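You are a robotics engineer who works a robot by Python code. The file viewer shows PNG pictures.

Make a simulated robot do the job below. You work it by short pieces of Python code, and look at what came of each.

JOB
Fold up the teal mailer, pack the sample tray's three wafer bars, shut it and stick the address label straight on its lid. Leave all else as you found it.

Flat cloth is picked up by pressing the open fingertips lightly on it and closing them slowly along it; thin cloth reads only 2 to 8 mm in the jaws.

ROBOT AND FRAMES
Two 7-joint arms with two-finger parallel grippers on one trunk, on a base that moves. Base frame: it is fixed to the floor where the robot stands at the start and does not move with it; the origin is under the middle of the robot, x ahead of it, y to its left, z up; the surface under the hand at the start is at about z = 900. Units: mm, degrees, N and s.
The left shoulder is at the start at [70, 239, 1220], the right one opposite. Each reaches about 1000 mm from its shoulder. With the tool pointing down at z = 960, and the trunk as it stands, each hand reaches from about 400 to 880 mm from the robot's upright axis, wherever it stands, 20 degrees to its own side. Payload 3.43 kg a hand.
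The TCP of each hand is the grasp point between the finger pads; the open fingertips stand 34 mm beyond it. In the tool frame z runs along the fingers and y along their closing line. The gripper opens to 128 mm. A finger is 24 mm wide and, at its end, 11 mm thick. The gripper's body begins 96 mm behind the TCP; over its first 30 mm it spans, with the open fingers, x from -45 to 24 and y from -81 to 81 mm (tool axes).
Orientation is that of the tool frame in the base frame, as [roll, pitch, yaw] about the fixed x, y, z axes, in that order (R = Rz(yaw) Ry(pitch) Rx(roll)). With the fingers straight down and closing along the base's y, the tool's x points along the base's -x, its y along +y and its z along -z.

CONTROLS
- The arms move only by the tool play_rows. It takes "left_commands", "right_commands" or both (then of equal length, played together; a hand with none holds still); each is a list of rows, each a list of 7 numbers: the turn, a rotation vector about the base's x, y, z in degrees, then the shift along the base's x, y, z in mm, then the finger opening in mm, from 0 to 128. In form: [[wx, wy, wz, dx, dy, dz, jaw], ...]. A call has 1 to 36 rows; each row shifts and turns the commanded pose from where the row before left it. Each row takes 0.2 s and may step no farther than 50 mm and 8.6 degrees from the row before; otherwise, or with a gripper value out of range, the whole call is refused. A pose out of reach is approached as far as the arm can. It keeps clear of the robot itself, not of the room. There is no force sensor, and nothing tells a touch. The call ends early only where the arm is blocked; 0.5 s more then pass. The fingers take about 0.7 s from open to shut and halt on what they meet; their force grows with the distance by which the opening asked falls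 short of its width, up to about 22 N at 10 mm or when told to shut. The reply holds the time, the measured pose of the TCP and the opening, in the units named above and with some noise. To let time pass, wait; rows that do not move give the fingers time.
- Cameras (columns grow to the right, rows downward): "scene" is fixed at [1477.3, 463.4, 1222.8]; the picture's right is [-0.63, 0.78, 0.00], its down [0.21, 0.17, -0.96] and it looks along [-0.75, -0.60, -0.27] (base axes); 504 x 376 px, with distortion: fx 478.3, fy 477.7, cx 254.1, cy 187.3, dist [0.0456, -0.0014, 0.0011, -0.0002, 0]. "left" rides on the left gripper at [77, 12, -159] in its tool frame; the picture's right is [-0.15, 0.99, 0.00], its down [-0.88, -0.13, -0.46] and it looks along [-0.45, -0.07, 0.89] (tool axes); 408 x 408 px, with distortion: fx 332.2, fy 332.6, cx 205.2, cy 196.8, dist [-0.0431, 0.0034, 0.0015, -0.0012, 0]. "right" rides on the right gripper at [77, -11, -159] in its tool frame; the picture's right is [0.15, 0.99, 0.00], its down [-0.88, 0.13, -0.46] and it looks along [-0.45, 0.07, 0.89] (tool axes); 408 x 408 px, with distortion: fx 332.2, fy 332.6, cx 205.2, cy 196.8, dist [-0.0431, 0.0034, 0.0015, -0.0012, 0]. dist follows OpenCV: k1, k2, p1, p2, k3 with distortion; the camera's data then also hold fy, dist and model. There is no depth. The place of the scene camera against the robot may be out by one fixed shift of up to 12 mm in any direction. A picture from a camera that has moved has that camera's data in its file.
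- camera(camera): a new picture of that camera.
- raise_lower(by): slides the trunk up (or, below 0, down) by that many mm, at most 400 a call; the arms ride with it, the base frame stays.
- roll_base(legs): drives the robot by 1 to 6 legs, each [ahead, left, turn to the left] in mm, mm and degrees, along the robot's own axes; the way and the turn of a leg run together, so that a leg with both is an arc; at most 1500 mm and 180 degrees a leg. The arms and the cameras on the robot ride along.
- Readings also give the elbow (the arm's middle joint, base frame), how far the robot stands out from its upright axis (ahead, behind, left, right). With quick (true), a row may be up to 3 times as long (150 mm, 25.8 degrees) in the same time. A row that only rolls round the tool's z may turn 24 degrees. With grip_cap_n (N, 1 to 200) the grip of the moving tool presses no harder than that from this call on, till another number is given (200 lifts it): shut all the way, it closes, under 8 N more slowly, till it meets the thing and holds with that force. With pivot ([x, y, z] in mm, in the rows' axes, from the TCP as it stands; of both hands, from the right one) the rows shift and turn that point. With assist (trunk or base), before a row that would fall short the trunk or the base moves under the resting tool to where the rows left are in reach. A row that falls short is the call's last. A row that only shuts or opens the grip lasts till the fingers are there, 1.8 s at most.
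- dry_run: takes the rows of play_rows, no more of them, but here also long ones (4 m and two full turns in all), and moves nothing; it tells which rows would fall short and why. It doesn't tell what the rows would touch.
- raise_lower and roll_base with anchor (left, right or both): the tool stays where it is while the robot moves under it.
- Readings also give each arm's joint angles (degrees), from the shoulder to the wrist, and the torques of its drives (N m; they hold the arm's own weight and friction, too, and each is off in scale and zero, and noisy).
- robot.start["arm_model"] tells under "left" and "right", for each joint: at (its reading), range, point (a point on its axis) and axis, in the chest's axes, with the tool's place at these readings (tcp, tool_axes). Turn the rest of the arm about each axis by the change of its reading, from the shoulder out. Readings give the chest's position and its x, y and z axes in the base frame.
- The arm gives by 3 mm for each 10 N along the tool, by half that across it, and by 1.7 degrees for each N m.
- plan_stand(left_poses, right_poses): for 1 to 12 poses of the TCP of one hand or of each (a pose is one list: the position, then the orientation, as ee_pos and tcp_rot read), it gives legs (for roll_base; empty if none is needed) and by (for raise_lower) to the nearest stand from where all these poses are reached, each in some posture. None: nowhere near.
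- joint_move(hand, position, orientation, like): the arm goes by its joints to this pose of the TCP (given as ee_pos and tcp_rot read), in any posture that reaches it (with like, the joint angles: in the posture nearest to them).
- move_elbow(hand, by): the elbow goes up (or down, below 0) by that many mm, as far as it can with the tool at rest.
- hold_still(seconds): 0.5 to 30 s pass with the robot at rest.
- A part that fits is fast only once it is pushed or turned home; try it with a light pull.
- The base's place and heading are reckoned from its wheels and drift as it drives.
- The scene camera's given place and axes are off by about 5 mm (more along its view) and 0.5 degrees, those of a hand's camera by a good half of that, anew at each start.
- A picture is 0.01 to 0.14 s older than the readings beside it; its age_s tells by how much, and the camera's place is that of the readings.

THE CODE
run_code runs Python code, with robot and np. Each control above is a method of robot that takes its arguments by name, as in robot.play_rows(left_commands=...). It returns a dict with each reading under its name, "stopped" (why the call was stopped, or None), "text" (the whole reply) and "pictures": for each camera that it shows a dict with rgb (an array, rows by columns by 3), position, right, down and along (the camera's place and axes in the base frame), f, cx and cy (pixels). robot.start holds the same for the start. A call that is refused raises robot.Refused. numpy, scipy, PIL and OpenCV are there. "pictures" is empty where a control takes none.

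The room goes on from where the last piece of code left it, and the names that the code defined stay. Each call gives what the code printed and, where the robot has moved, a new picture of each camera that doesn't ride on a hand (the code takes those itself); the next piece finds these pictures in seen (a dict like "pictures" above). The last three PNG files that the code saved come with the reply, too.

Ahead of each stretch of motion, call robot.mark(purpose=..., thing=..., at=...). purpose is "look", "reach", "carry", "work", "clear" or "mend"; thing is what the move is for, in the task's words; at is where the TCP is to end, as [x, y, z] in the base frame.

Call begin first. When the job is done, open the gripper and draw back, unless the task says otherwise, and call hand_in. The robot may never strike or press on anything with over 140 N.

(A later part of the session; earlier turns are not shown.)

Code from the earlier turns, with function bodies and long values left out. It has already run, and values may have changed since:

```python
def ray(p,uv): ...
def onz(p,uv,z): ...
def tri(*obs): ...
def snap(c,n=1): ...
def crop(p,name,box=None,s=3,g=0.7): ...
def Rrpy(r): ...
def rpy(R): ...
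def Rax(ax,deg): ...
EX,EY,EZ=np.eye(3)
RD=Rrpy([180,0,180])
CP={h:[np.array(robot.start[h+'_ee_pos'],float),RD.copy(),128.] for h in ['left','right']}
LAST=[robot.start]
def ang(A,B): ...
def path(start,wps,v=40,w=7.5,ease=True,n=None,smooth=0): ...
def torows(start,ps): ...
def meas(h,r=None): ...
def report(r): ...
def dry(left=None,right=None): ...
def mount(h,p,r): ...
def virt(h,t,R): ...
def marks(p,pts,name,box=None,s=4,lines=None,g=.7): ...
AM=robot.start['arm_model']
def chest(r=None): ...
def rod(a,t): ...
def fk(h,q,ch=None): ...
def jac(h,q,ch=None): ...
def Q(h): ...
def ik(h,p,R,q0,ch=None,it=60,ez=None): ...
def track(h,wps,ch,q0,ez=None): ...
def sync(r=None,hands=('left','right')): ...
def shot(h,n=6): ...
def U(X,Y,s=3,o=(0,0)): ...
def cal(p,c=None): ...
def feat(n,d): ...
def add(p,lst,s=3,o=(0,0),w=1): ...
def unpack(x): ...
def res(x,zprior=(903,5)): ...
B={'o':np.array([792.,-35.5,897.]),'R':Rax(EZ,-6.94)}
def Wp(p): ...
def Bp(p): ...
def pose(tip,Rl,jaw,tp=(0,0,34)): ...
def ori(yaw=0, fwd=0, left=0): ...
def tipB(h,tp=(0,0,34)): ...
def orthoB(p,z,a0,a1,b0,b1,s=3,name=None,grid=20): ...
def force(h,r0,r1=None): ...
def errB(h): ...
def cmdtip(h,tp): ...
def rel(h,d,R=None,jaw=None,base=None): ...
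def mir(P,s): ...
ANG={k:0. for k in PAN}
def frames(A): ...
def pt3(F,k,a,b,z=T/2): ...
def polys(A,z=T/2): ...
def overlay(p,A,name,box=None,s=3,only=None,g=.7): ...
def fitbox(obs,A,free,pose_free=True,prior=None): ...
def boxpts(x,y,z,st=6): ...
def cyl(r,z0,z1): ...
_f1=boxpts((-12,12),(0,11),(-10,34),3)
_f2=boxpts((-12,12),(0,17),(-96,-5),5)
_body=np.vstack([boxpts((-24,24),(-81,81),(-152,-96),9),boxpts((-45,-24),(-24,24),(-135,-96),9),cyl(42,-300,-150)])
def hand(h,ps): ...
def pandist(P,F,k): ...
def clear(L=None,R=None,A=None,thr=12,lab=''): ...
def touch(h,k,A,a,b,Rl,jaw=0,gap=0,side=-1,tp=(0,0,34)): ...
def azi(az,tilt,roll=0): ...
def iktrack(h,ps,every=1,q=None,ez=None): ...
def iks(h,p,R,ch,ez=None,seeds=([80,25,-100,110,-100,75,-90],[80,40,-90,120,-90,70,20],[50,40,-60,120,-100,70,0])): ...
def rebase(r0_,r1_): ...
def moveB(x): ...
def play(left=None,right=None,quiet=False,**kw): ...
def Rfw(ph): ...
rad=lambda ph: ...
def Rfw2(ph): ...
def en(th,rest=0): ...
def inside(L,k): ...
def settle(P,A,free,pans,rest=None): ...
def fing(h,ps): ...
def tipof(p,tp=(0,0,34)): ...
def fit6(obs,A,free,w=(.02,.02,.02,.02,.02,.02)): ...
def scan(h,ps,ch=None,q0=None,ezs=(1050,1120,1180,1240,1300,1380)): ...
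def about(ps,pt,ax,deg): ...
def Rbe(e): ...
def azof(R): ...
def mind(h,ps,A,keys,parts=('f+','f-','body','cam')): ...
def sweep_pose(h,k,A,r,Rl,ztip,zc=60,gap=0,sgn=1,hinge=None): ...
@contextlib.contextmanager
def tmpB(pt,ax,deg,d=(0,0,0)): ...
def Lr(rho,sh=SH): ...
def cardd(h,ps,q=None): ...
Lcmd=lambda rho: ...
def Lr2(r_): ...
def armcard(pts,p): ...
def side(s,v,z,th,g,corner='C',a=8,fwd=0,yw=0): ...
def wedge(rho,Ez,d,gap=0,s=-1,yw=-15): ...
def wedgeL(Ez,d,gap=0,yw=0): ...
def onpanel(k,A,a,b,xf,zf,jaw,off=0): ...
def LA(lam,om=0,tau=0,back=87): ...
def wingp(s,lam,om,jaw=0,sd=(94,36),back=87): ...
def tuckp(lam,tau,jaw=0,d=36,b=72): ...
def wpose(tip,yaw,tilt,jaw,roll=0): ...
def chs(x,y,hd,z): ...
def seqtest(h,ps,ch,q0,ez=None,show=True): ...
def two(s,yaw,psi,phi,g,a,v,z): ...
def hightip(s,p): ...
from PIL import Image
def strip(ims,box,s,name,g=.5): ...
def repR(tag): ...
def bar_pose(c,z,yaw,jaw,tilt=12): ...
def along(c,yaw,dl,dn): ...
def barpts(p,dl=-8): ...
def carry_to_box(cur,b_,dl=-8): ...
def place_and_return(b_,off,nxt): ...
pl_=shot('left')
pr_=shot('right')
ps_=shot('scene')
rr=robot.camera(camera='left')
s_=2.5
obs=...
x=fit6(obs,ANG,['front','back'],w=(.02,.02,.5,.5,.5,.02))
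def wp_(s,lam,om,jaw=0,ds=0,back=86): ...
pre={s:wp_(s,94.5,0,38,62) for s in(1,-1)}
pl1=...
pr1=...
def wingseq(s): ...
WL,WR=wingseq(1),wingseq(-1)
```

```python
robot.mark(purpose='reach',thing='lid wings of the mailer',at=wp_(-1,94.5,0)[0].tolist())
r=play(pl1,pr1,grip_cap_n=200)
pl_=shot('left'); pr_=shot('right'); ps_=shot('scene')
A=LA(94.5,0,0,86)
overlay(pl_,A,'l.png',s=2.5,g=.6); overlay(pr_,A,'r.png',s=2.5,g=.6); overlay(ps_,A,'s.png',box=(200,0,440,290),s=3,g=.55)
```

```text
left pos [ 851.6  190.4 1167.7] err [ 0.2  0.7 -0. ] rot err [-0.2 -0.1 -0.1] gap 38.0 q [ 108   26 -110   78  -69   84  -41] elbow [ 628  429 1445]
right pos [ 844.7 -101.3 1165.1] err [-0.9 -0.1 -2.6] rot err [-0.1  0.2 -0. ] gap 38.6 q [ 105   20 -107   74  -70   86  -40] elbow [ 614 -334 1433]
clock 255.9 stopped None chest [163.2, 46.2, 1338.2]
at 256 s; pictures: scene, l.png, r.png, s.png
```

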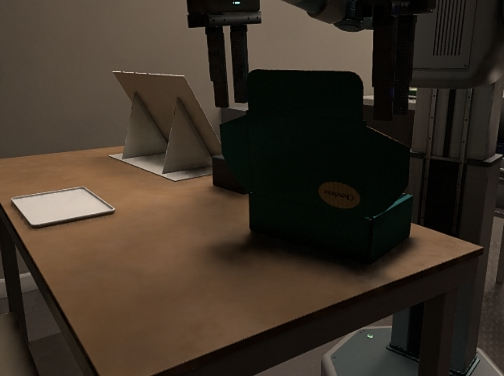

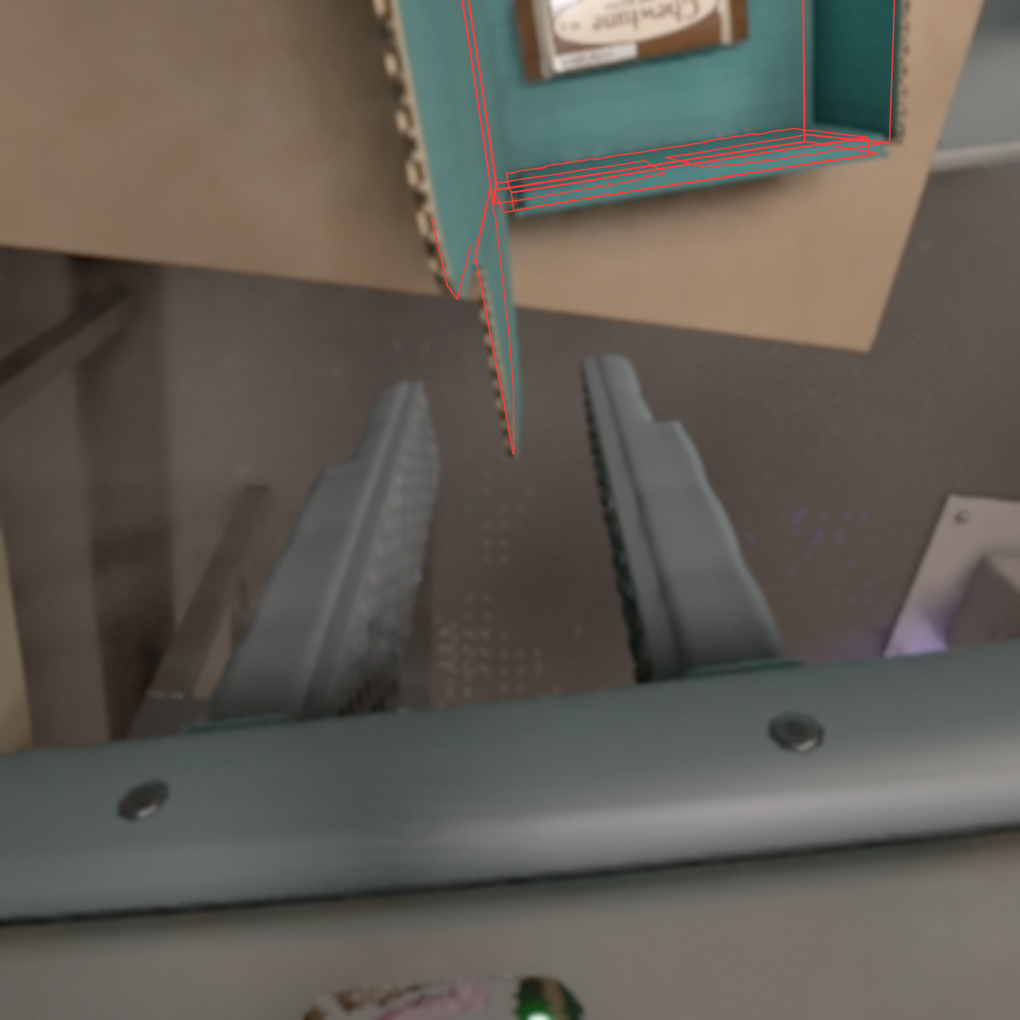

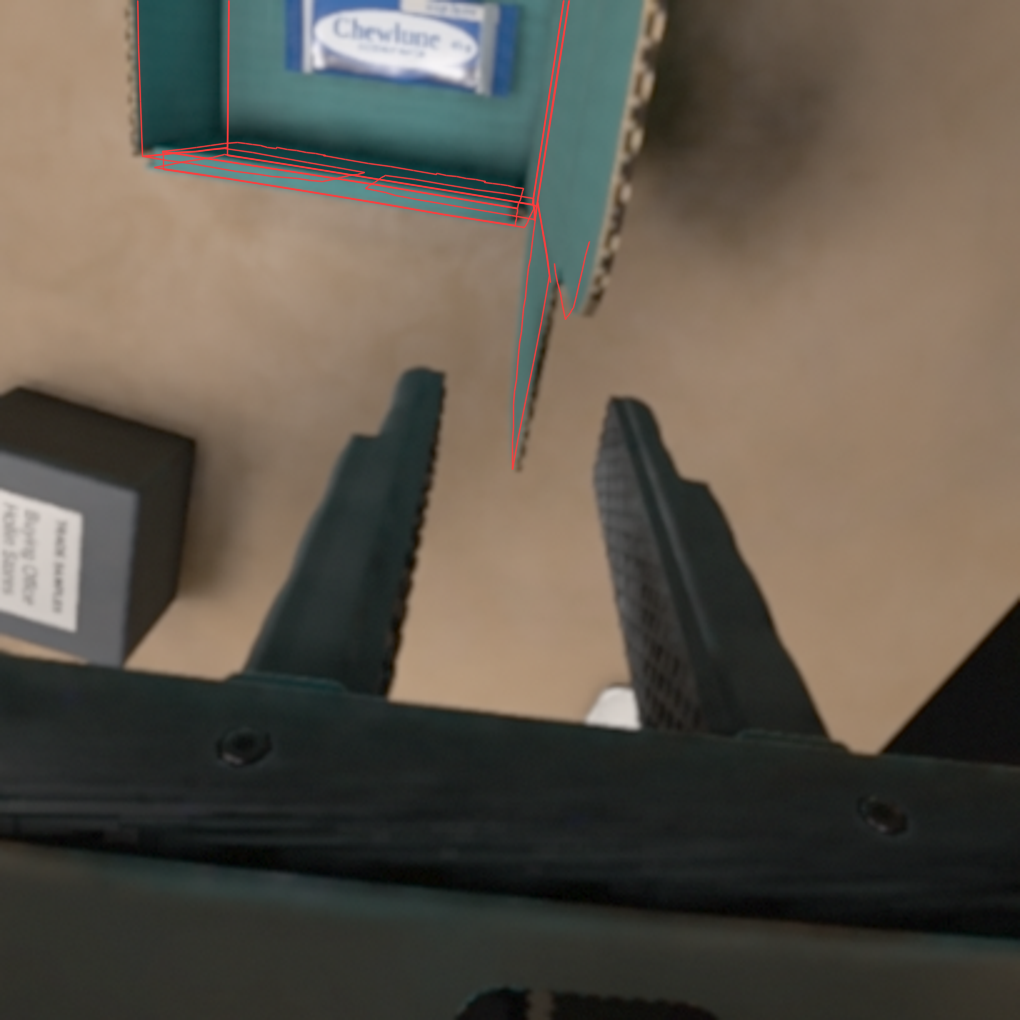

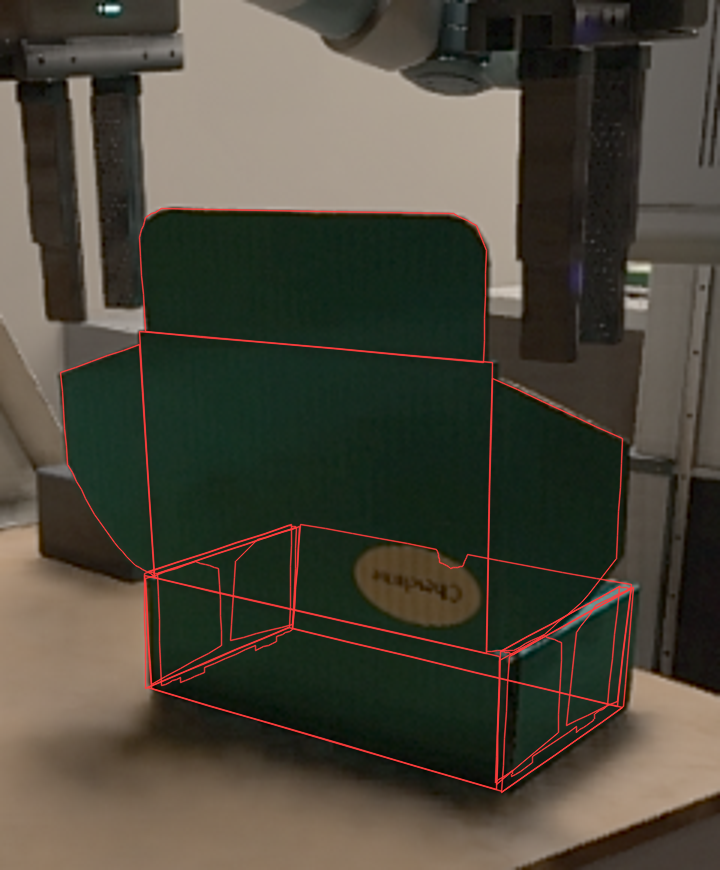

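```python
obs=[(pl_,'front',-150.8,116.8,U(902,141,s_)),(pl_,'outL',-78,194.5,U(886,153,s_)),(pl_,'outL',78,194.5,U(517,214,s_)),(pl_,'base',-75.3,112.5,U(814,122,s_)),(pl_,'wingL',270,174,U(515,457,s_)),(pl_,'wingL',292,109.5,U(479,266,s_)),
(pr_,'front',-150.8,-116.8,U(136,154,s_)),(pr_,'outR',-78,-194.5,U(148,165,s_)),(pr_,'outR',78,-194.5,U(520,224,s_)),(pr_,'base',-75.3,-112.5,U(222,141,s_)),(pr_,'wingR',270,-174,U(518,470,s_)),(pr_,'wingR',292,-109.5,U(557,283,s_)),(pr_,'back',150.8,-112,U(535,208,s_)),(pl_,'back',150.8,112,U(496,192,s_))]
free=['front','back','lid','wingL','wingR']
x=fit6(obs,A,free,w=(.02,.02,.3,1,1,.02)); moveB([x[0],x[1],x[5]]); ANG.update(dict(zip(free,x[6:])))
F=frames(ANG); print(pt3(F,'wingL',248,145.5),pt3(F,'wingR',248,-145.5),pt3(F,'lid',150.8,0))
```

```text
shift [-2.9  0.4  2.6] rpy [ 0.2 -0.2  0.5] {'front': 85.1, 'back': 84.4, 'lid': 0.2, 'wingL': -0.5, 'wingR': -0.0} res [-0.2 -0.2  1.6 -0.7 -1.1 -0.4 -1.1  0.6  0.1  1.  -1.1 -2.  -0.4  1.3 -0.6  1.2 -0.4  0.4  0.8 -1.  -0.   0.3 -0.4 -2.7  0.3 -0.7  0.4  0.9]
B [748.8  46.7 900. ] -0.69
[ 93.2 145.5 171.9] [  92.9 -145.5  171.9] [83.7  0.  75.1]
at 256 s; pictures: none, as the robot has not moved
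```

```python
B['o'][2]=902.2; ANG.update(wingL=0,wingR=0)
BK=84.4
oR=np.array([0.9,0.1,2.4])
def adj(p,o): return [p[0]+o,p[1],p[2]]
PL=[wp_(1,95.4,0,32,42,BK),wp_(1,95.4,0,26,18,BK),wp_(1,95.4,0,20,3,BK),wp_(1,95.4,0,16,0,BK)]
PR=[adj(wp_(-1,95.4,0,j,d,BK),oR) for j,d in((32,42),(26,18),(20,3),(16,0))]
r=play(PL,PR,quiet=True)
r=play([wp_(1,95.4,0,0,0,BK)],[adj(wp_(-1,95.4,0,0,0,BK),oR)]); r_free=r
print(tipB('left'),tipB('right'))
pl_=shot('left',3); pr_=shot('right',3)
assert 1<r['left_finger_gap']<4 and 1<r['right_finger_gap']<4
oms=np.r_[4,np.linspace(12,92,11),98,100]
PL=[wp_(1,95.4-om*.06,om,0,0,BK+om*.01) for om in oms]; PR=[adj(wp_(-1,95.4-om*.06,om,0,0,BK+om*.01),oR) for om in oms]
robot.mark(purpose='work',thing='lid wings of the mailer',at=PR[-1][0].tolist())
r=play(PL,PR); print(force('left',r_free,r),force('right',r_free,r))
pl_=shot('left'); pr_=shot('right'); ps_=shot('scene')
A=LA(89.4,100,0,85.4)
overlay(pl_,A,'l.png',s=2,g=.6); overlay(pr_,A,'r.png',s=2,g=.6); overlay(ps_,A,'s.png',box=(200,0,440,290),s=3,g=.55)
```

```text
left pos [ 846.3  191.  1107.6] err [-0.3 -0.  -0.2] rot err [ 0.1 -0.  -0.1] gap 2.1 q [ 103   27 -111   80  -72   80  -40] elbow [ 631  428 1414]
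right pos [ 840.9  -99.  1109.7] err [-3.1  0.9 -0.5] rot err [-0.1  0.2 -0.1] gap 1.8 q [ 101   20 -109   75  -72   82  -40] elbow [ 617 -333 1407]
clock 258.5 stopped None chest [163.9, 45.7, 1338.8]
[ 92.6 145.5 171.6] [  90.6 -144.6  173.7]
left pos [ 793.6  149.6 1107.3] err [-2.   0.2 -0.8] rot err [ 0.1  0.1 -0.1] gap 2.1 q [ 112   24 -123   96  -71   66   73] elbow [ 620  415 1476]
right pos [ 791.2  -57.4 1111.3] err [-2.9 -0.4  0.8] rot err [-0.1  0.2 -0.1] gap 1.8 q [ 110   18 -120   92  -71   67   73] elbow [ 606 -319 1468]
clock 261.9 stopped None chest [163.3, 45.9, 1339.3]
[ 1.7 -0.6 -1.5] [ 1.   0.2 -4.8]
at 262 s; pictures: scene, l.png, r.png, s.png
```

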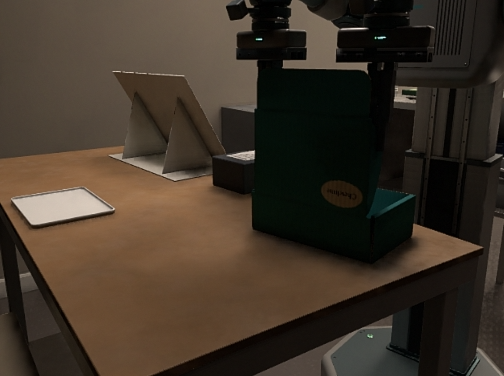

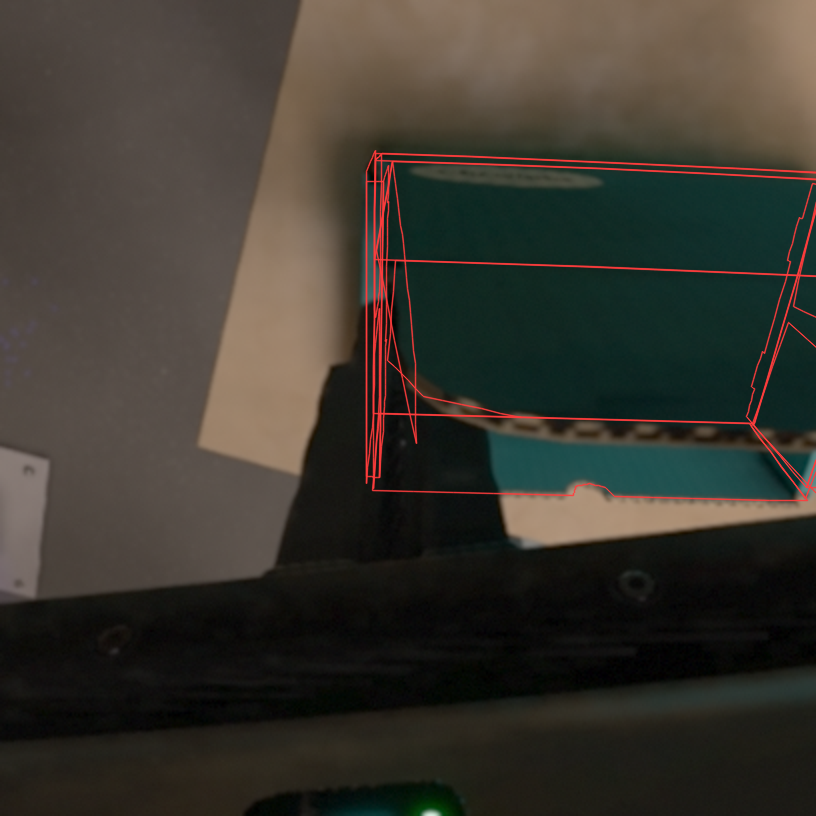

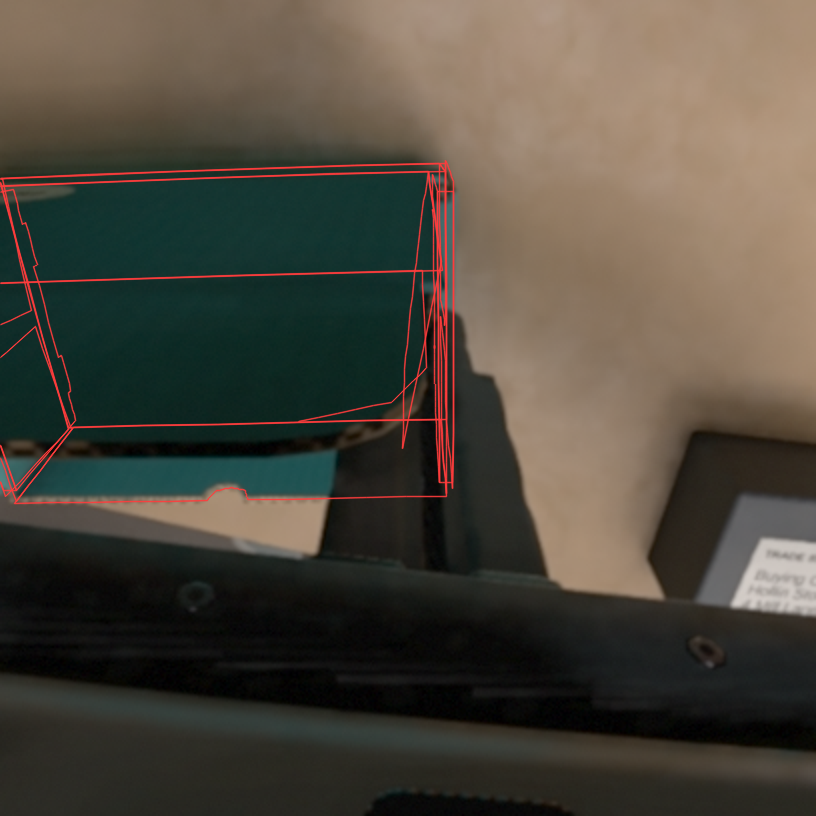

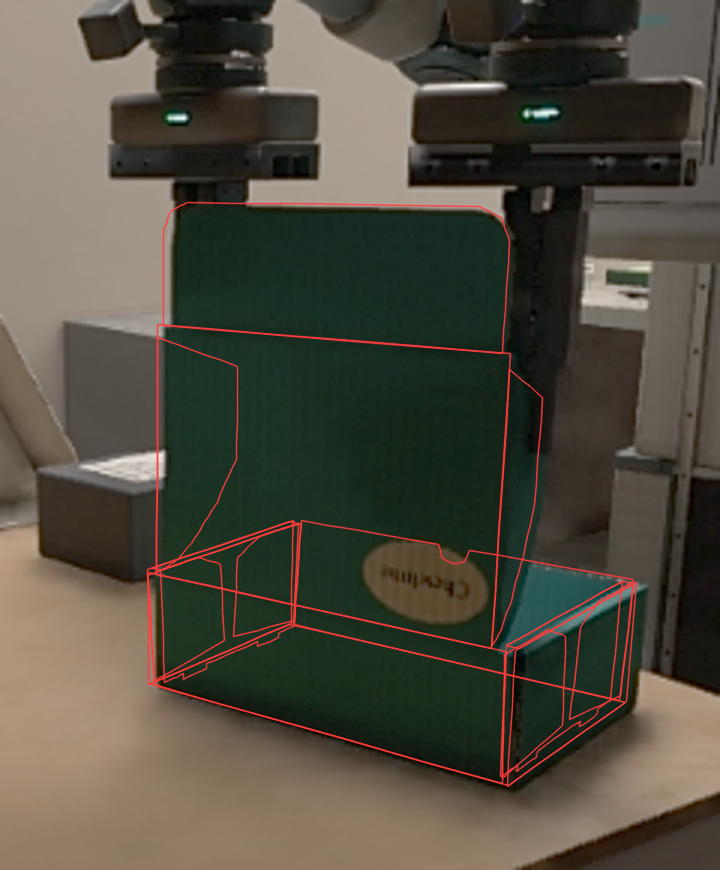

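```python
oR=np.array([1.5,0.3,1.0]); oL=np.array([1,0,.5])
lams=[86,80,73,66,60]
PL=[adj(wp_(1,l,100,0,0,85.6),oL) for l in lams]; PR=[adj(wp_(-1,l,100,0,0,85.6),oR) for l in lams]
robot.mark(purpose='work',thing='lid of the mailer',at=wp_(-1,42,94,0,0,85.6)[0].tolist())
r=play(PL,PR); print(force('left',r_free,r),force('right',r_free,r))
pl_=shot('left'); pr_=shot('right'); ps_=shot('scene')
A=LA(60,100,0,85.6)
crop(pl_,'l.png',s=2,g=.5); crop(pr_,'r.png',s=2,g=.5); crop(ps_,'s.png',box=(220,60,460,290),s=4,g=.5)
```

```text
left pos [ 736.8  151.5 1076.4] err [-0.2  1.4  2.7] rot err [ 0.3 -0.5 -0.1] gap 2.1 q [ 111   27 -127  128 -124   66  123] elbow [ 615  438 1460]
right pos [ 730.5  -56.1 1078. ] err [-4.5 -0.   3.8] rot err [-0.1 -0.3  0.1] gap 1.8 q [ 112   20 -126  125 -122   64  124] elbow [ 601 -336 1475]
clock 263.4 stopped None chest [161.7, 46.7, 1339.4]
[ 0.8 -1.5 -7.9] [  1.8   0.7 -13.7]
at 263 s; pictures: scene, l.png, r.png, s.png
```

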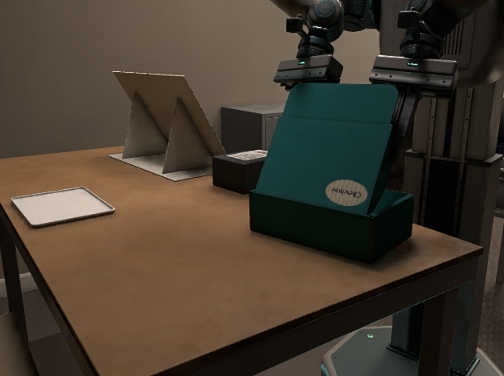

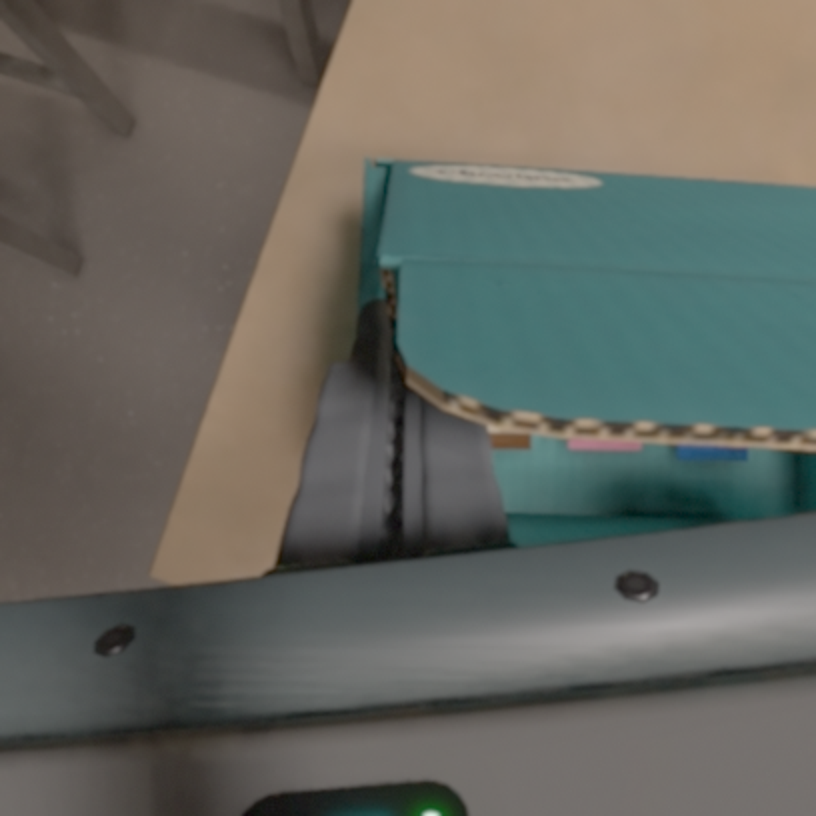

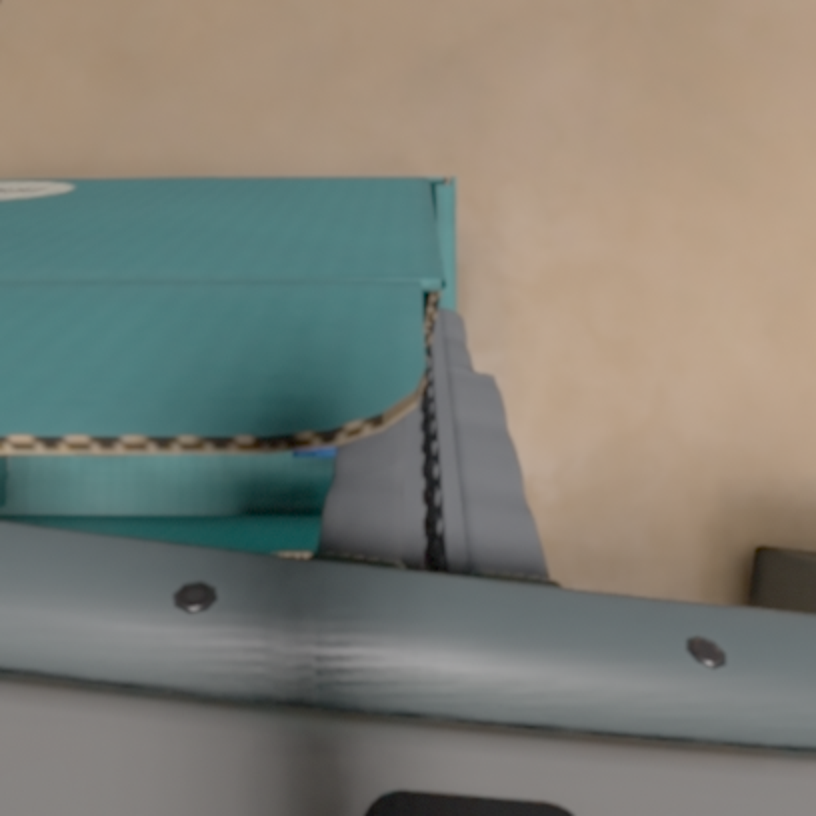

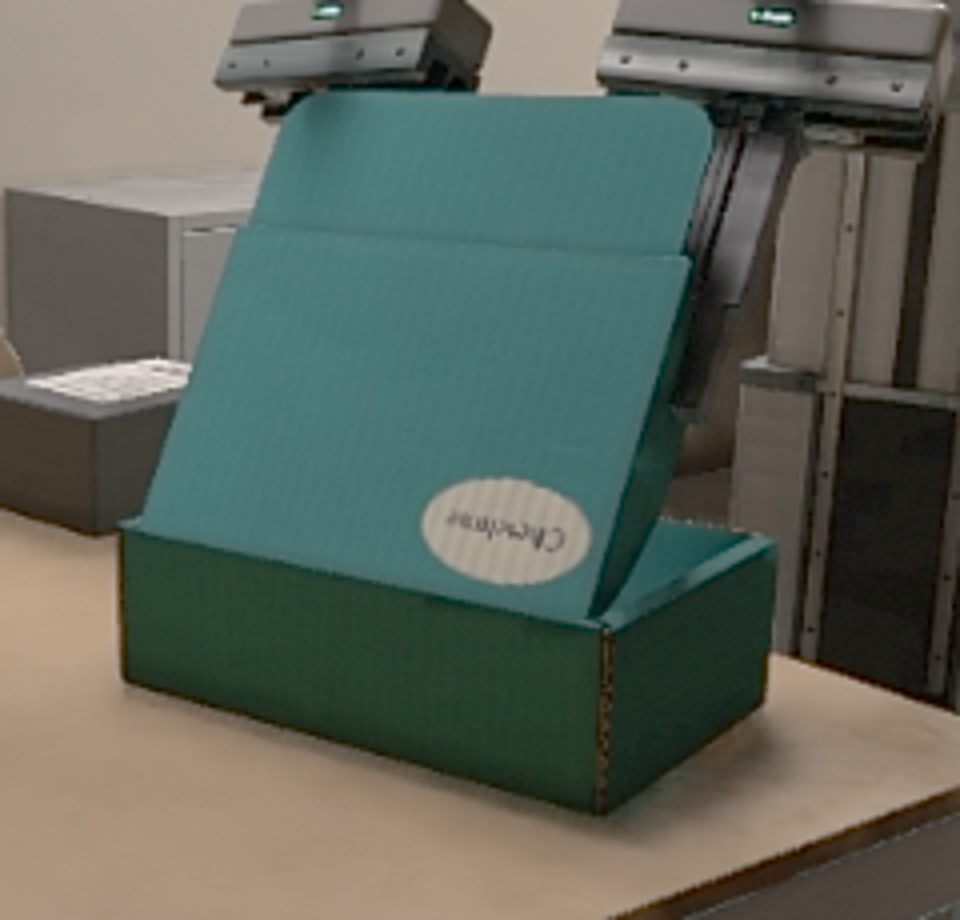

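```python
oR=np.array([3,0.3,3.5]); oL=np.array([.5,0,3])
st=[(55,99),(49,97),(44,95),(42,93)]
PL=[adj(wp_(1,l,o,0,0,86),oL) for l,o in st]; PR=[adj(wp_(-1,l,o,0,0,86),oR) for l,o in st]
r=play(PL,PR); print(force('left',r_free,r),force('right',r_free,r))
pl_=shot('left'); pr_=shot('right'); ps_=shot('scene')
A=LA(42,93,0,86)
overlay(pl_,A,'l.png',s=2,g=.5,only=['lid','tuck','spineL','outL','back']); overlay(pr_,A,'r.png',s=2,g=.5,only=['lid','tuck','spineR','outR','back']); crop(ps_,'s.png',box=(220,60,460,290),s=4,g=.5)
```

```text
left pos [ 708.7  156.5 1042.3] err [-2.1  1.7  0.8] rot err [0.6 0.3 0.3] gap 2.1 q [  97   26 -128  138 -154   90  131] elbow [ 641  428 1372]
right pos [ 706.8  -59.5 1043. ] err [-4.   0.6  1. ] rot err [0.5 0.2 0.2] gap 1.8 q [  99   19 -128  134 -152   86  132] elbow [ 626 -331 1387]
clock 264.8 stopped None chest [162.3, 47.0, 1338.8]
[-8.7  0.9  0.6] [-6.1 -1.6 -4.4]
at 265 s; pictures: scene, l.png, r.png, s.png
```

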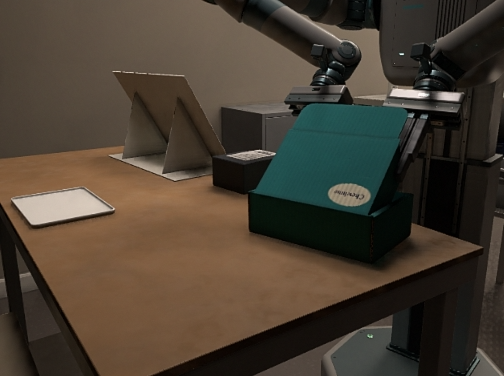

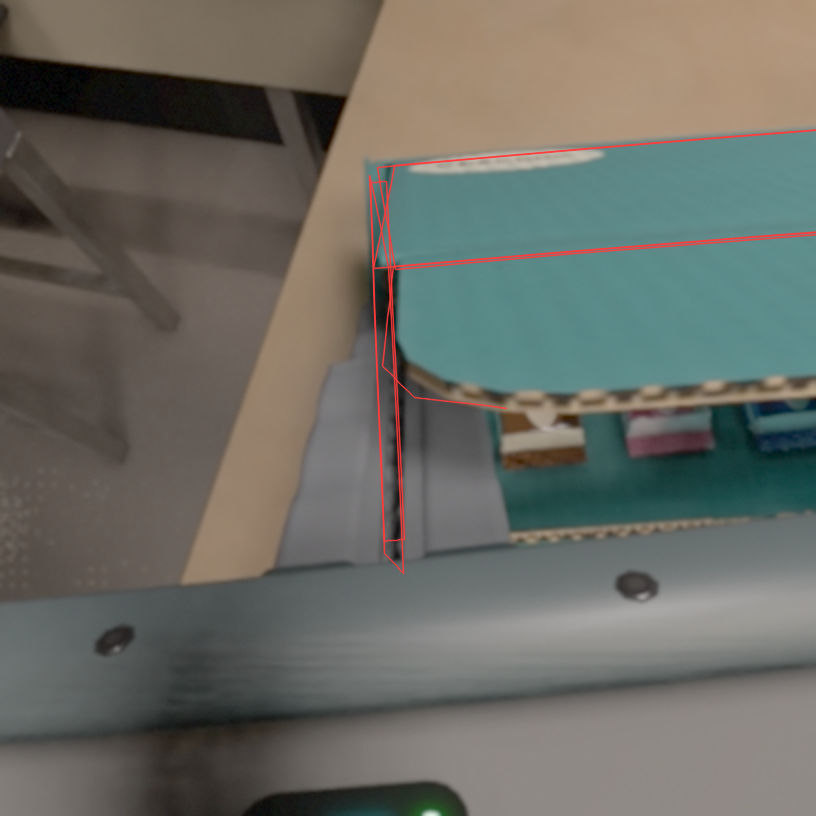

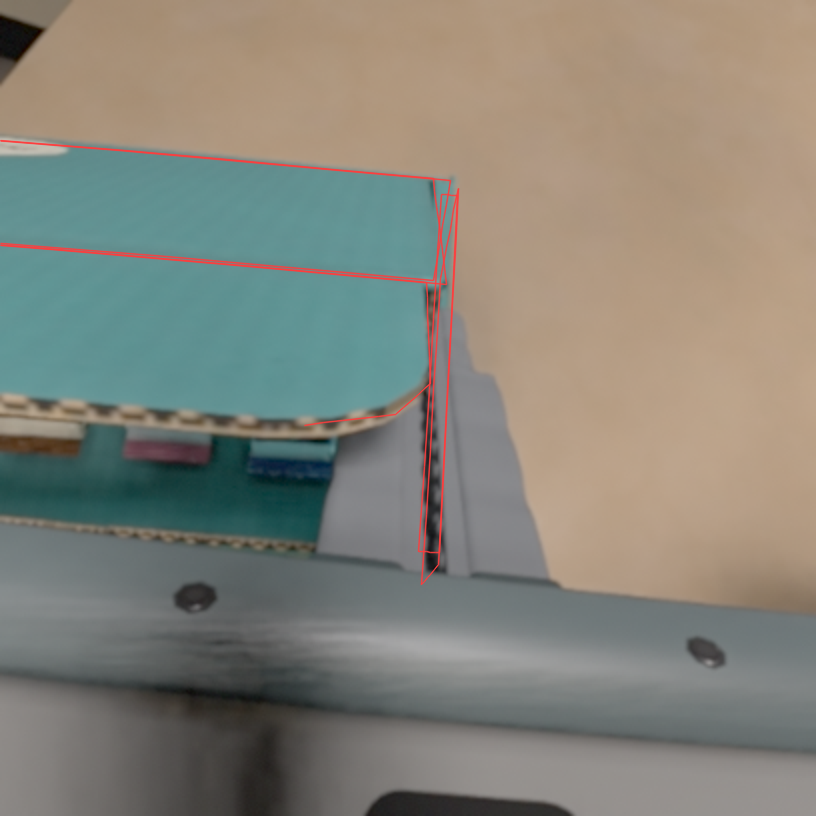

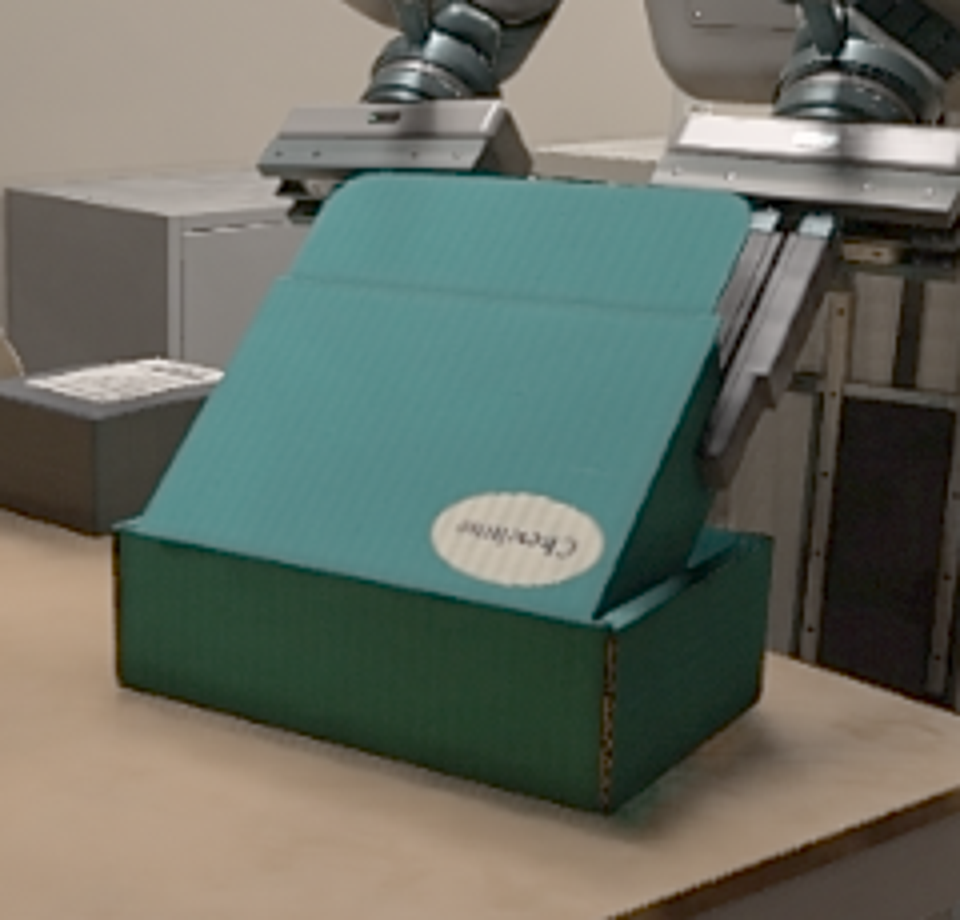

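```python
import inspect
ps=shot('scene');pl=shot('left');pr=shot('right')
crop(ps,'s.png',None,2.2);crop(pl,'l.png',None,2);crop(pr,'r.png',None,2)
```

```text
at 265 s; pictures: s.png, l.png, r.png
```

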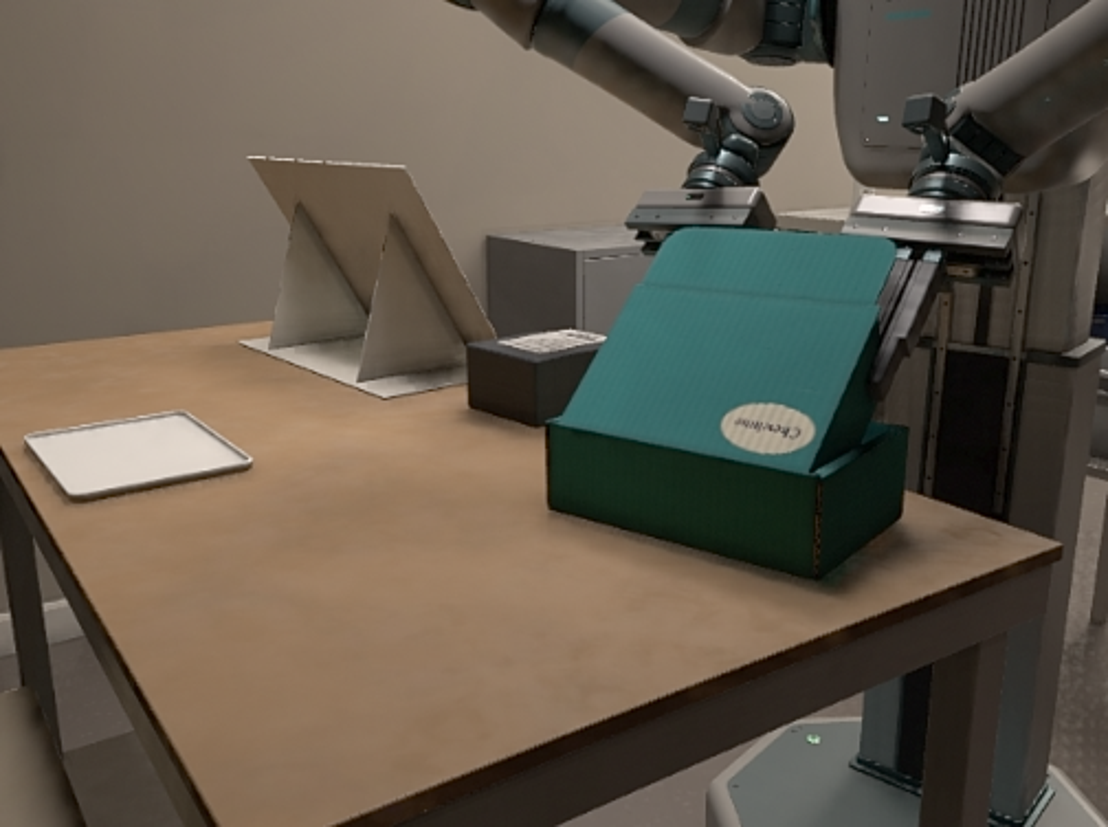

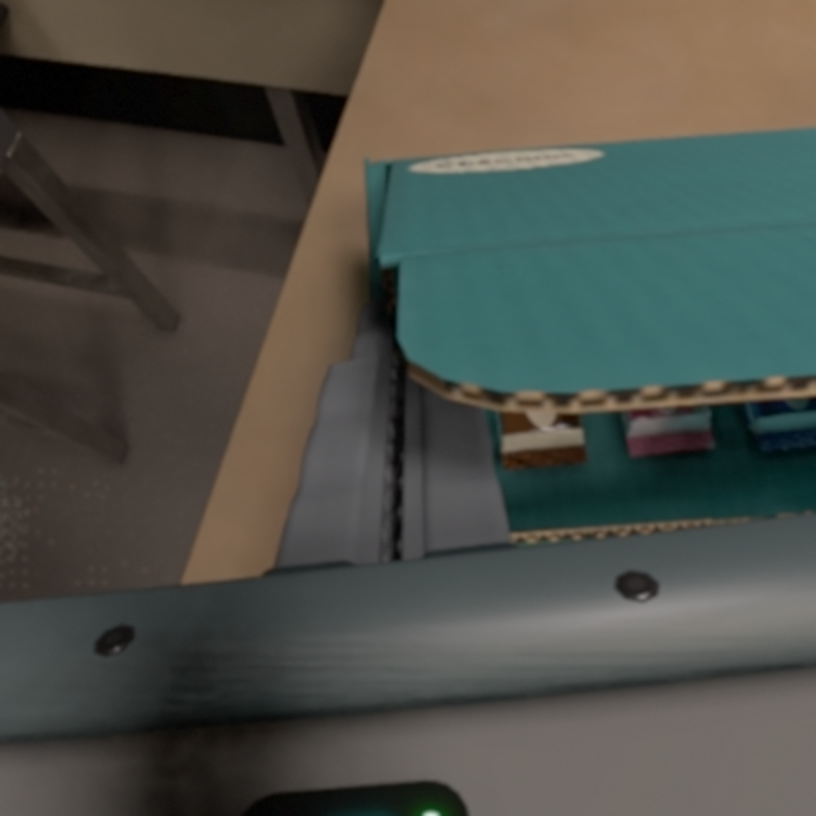

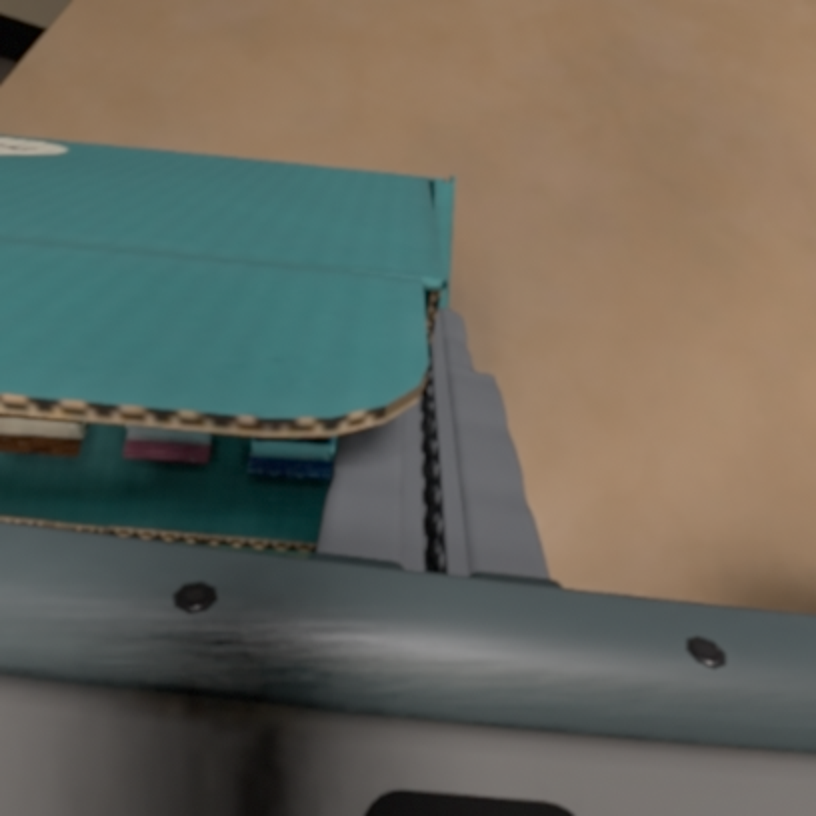

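```python
A42=LA(42,93,0,86)
overlay(pl,A42,'l.png',None,2.2,['lid','tuck','back','front','outL','inL','wingL'])
overlay(pr,A42,'r.png',None,2.2,['lid','tuck','back','front','outR','inR','wingR'])
overlay(ps,A42,'s.png',(230,80,440,280),4.5,['lid','tuck','back','front','outL','wingL'])
report(LAST[0])
def tuckp(lam,tau,jaw=0,d=35,b=74,back=86,off=0): return onpanel('tuck',LA(lam,90,tau,back),299.3+d,b,(-1,0,0),(0,-1,0),jaw,off)
w1=adj(wp_(1,42,93,14,0),oL); w2=adj(wp_(1,42,93,20,52),oL)
t0=tuckp(42,0,40,b=135); t1=tuckp(42,0,24)
print(Bp(w2[0]),Bp(t0[0]),Bp(t1[0]))
P=path(CP['left'],[w1,w2,t0,t1])
q=iktrack('left',P,2)
P2=[tuckp(42,t) for t in np.linspace(0,96,14)]+[tuckp(l,96) for l in np.linspace(42,20,5)]
q=iktrack('left',P2,2,q)
print(AM['left']['range'])
print(_f1.min(0),_f1.max(0),_f2.min(0),_f2.max(0),_body.min(0),_body.max(0))
```

```text
left pos [ 708.7  156.5 1042.3] err [-2.1  1.7  0.8] rot err [0.6 0.3 0.3] gap 2.1 q [  97   26 -128  138 -154   90  131] elbow [ 641  428 1372]
right pos [ 706.8  -59.5 1043. ] err [-4.   0.6  1. ] rot err [0.5 0.2 0.2] gap 1.8 q [  99   19 -128  134 -152   86  132] elbow [ 626 -331 1387]
clock 264.8 stopped None chest [162.3, 47.0, 1338.8]
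[-77.9 107.6 174.1] [-54.7 169.  198.1] [-54.7 108.  198.1]
l 0 e0 [  97   26 -127  138 -154   90  130] [ 640  433 1366]
l 1 e24 [  96   27 -122  141 -151   96  130] [ 639  435 1366]
l 2 e34 [  95   33 -118  141 -150   91  127] [ 622  476 1357]
l 3 e31 [  93   39 -112  141 -147   83  123] [ 598  519 1342]
l 4 e20 [  90   46 -106  141 -144   75  119] [ 572  555 1328]
l 5 e3 [  87   51 -102  141 -139   67  114] [ 546  583 1317]
l 6 e0 [  87   55 -101  139 -133   58  111] [ 524  605 1317]
l 8 e0 [  86   61 -101  133 -117   40  100] [ 488  634 1317]
l 10 e0 [  86   64 -103  126  -88   28   77] [ 466  648 1316]
l 12 e0 [ 76  66 -95 118 -52  29  48] [ 450  655 1287]
l 14 e0 [ 64  66 -84 110 -30  38  31] [ 441  653 1251]
l 16 e0 [ 55  63 -78 103 -14  47  23] [ 438  646 1219]
l 18 e0 [ 53  59 -76 103  -9  46  22] [ 454  626 1193]
l 19 e0 [ 53  57 -77 104  -9  43  23] [ 463  618 1188]
l 0 e0 [ 53  57 -77 104  -9  43  23] [ 463  618 1188]
l 2 e0 [ 49  57 -73 104 -13  43  10] [ 455  617 1175]
l 4 e0 [ 46  56 -69 103 -16  44  -3] [ 448  615 1162]
l 6 e0 [ 42  55 -65 103 -19  45 -16] [ 442  611 1147]
l 8 e0 [ 39  54 -61 102 -22  46 -29] [ 437  605 1133]
l 10 e0 [ 36  52 -57 100 -26  48 -42] [ 433  598 1119]
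l 12 e0 [ 34  50 -54  98 -29  50 -54] [ 431  589 1105]
l 14 e0 [ 33  49 -52  97 -30  51 -61] [ 430  584 1098]
l 16 e0 [ 29  48 -49  96 -33  53 -73] [ 416  577 1079]
l 18 e0 [ 25  45 -46  93 -35  55 -85] [ 405  566 1061]
[[-66.0, 170.0], [-23.0, 147.0], [-147.0, 147.0], [2.0, 144.0], [-164.0, 164.0], [-115.0, 115.0], [-172.0, 172.0]]
[-12.   0. -10.] [12. 11. 34.] [-12.   0. -96.] [12. 17. -5.] [ -45.  -81. -300.] [ 42.  81. -96.]
at 265 s; pictures: l.png, r.png, s.png
```

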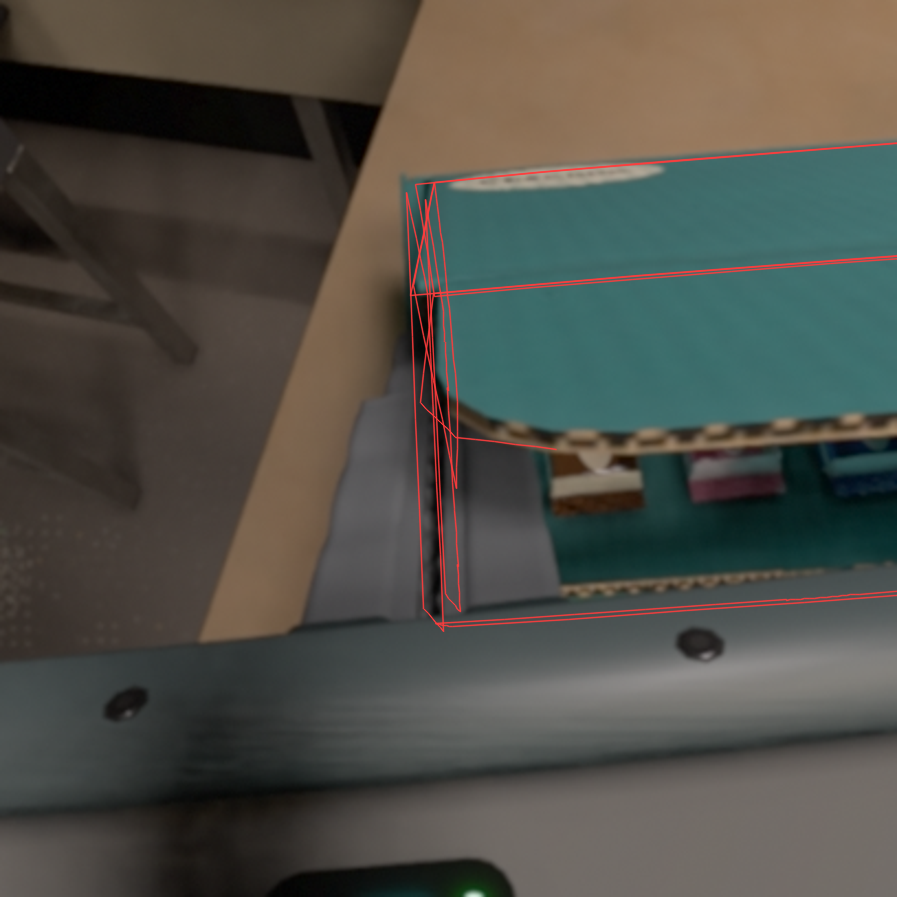

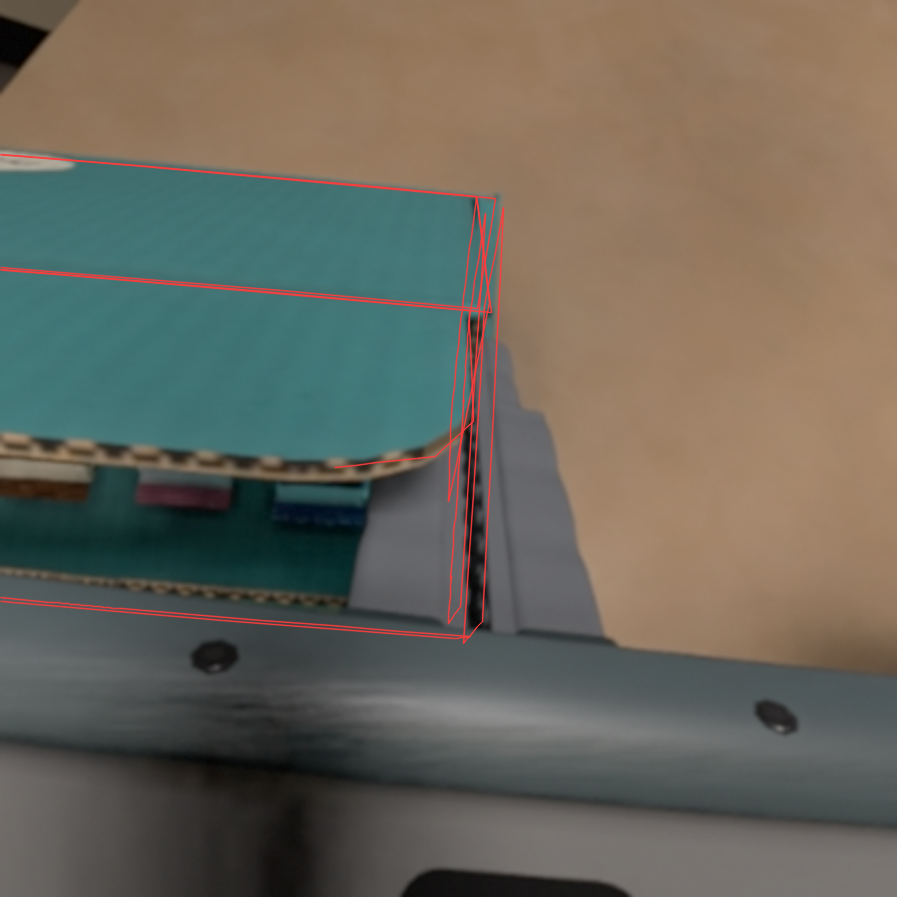

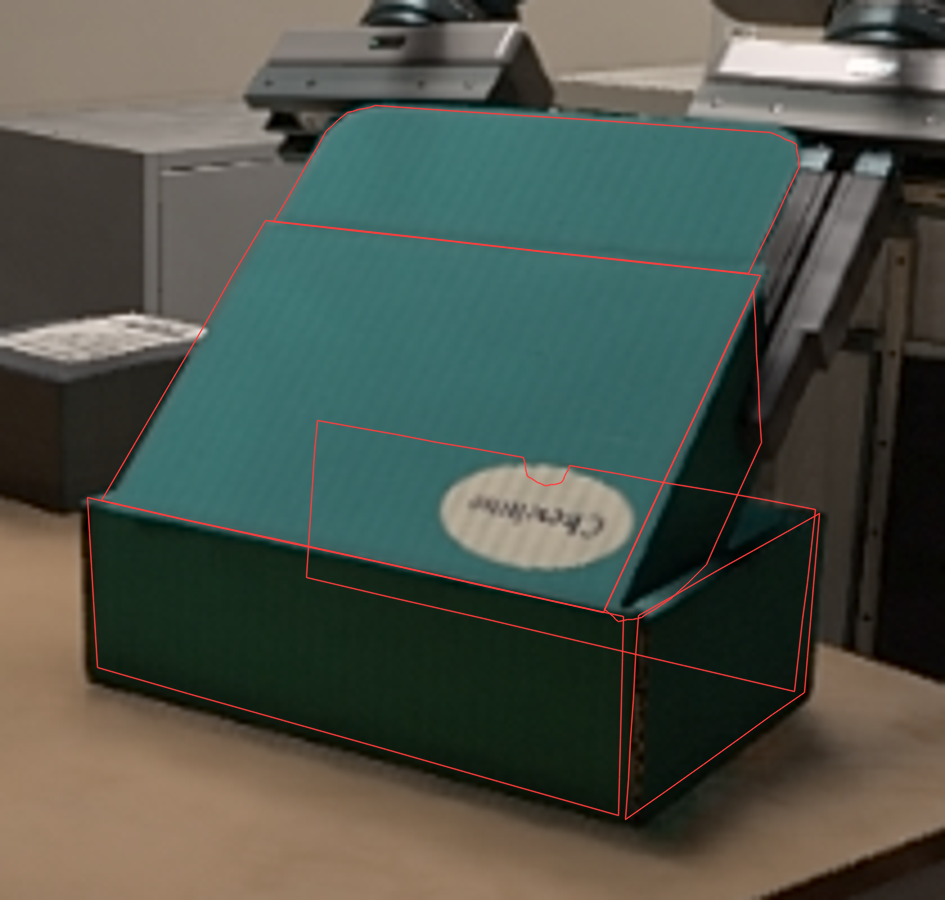

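```python
a=orthoB(pl,75,-100,100,-10,140,4,None,20); b=orthoB(pr,75,-100,100,-140,10,4,None,20)
Image.fromarray(np.hstack([a,b])).save('o.png')
crop(ps,'s.png',(235,170,430,275),6,.5)
```

```text
at 265 s; pictures: o.png, s.png
```

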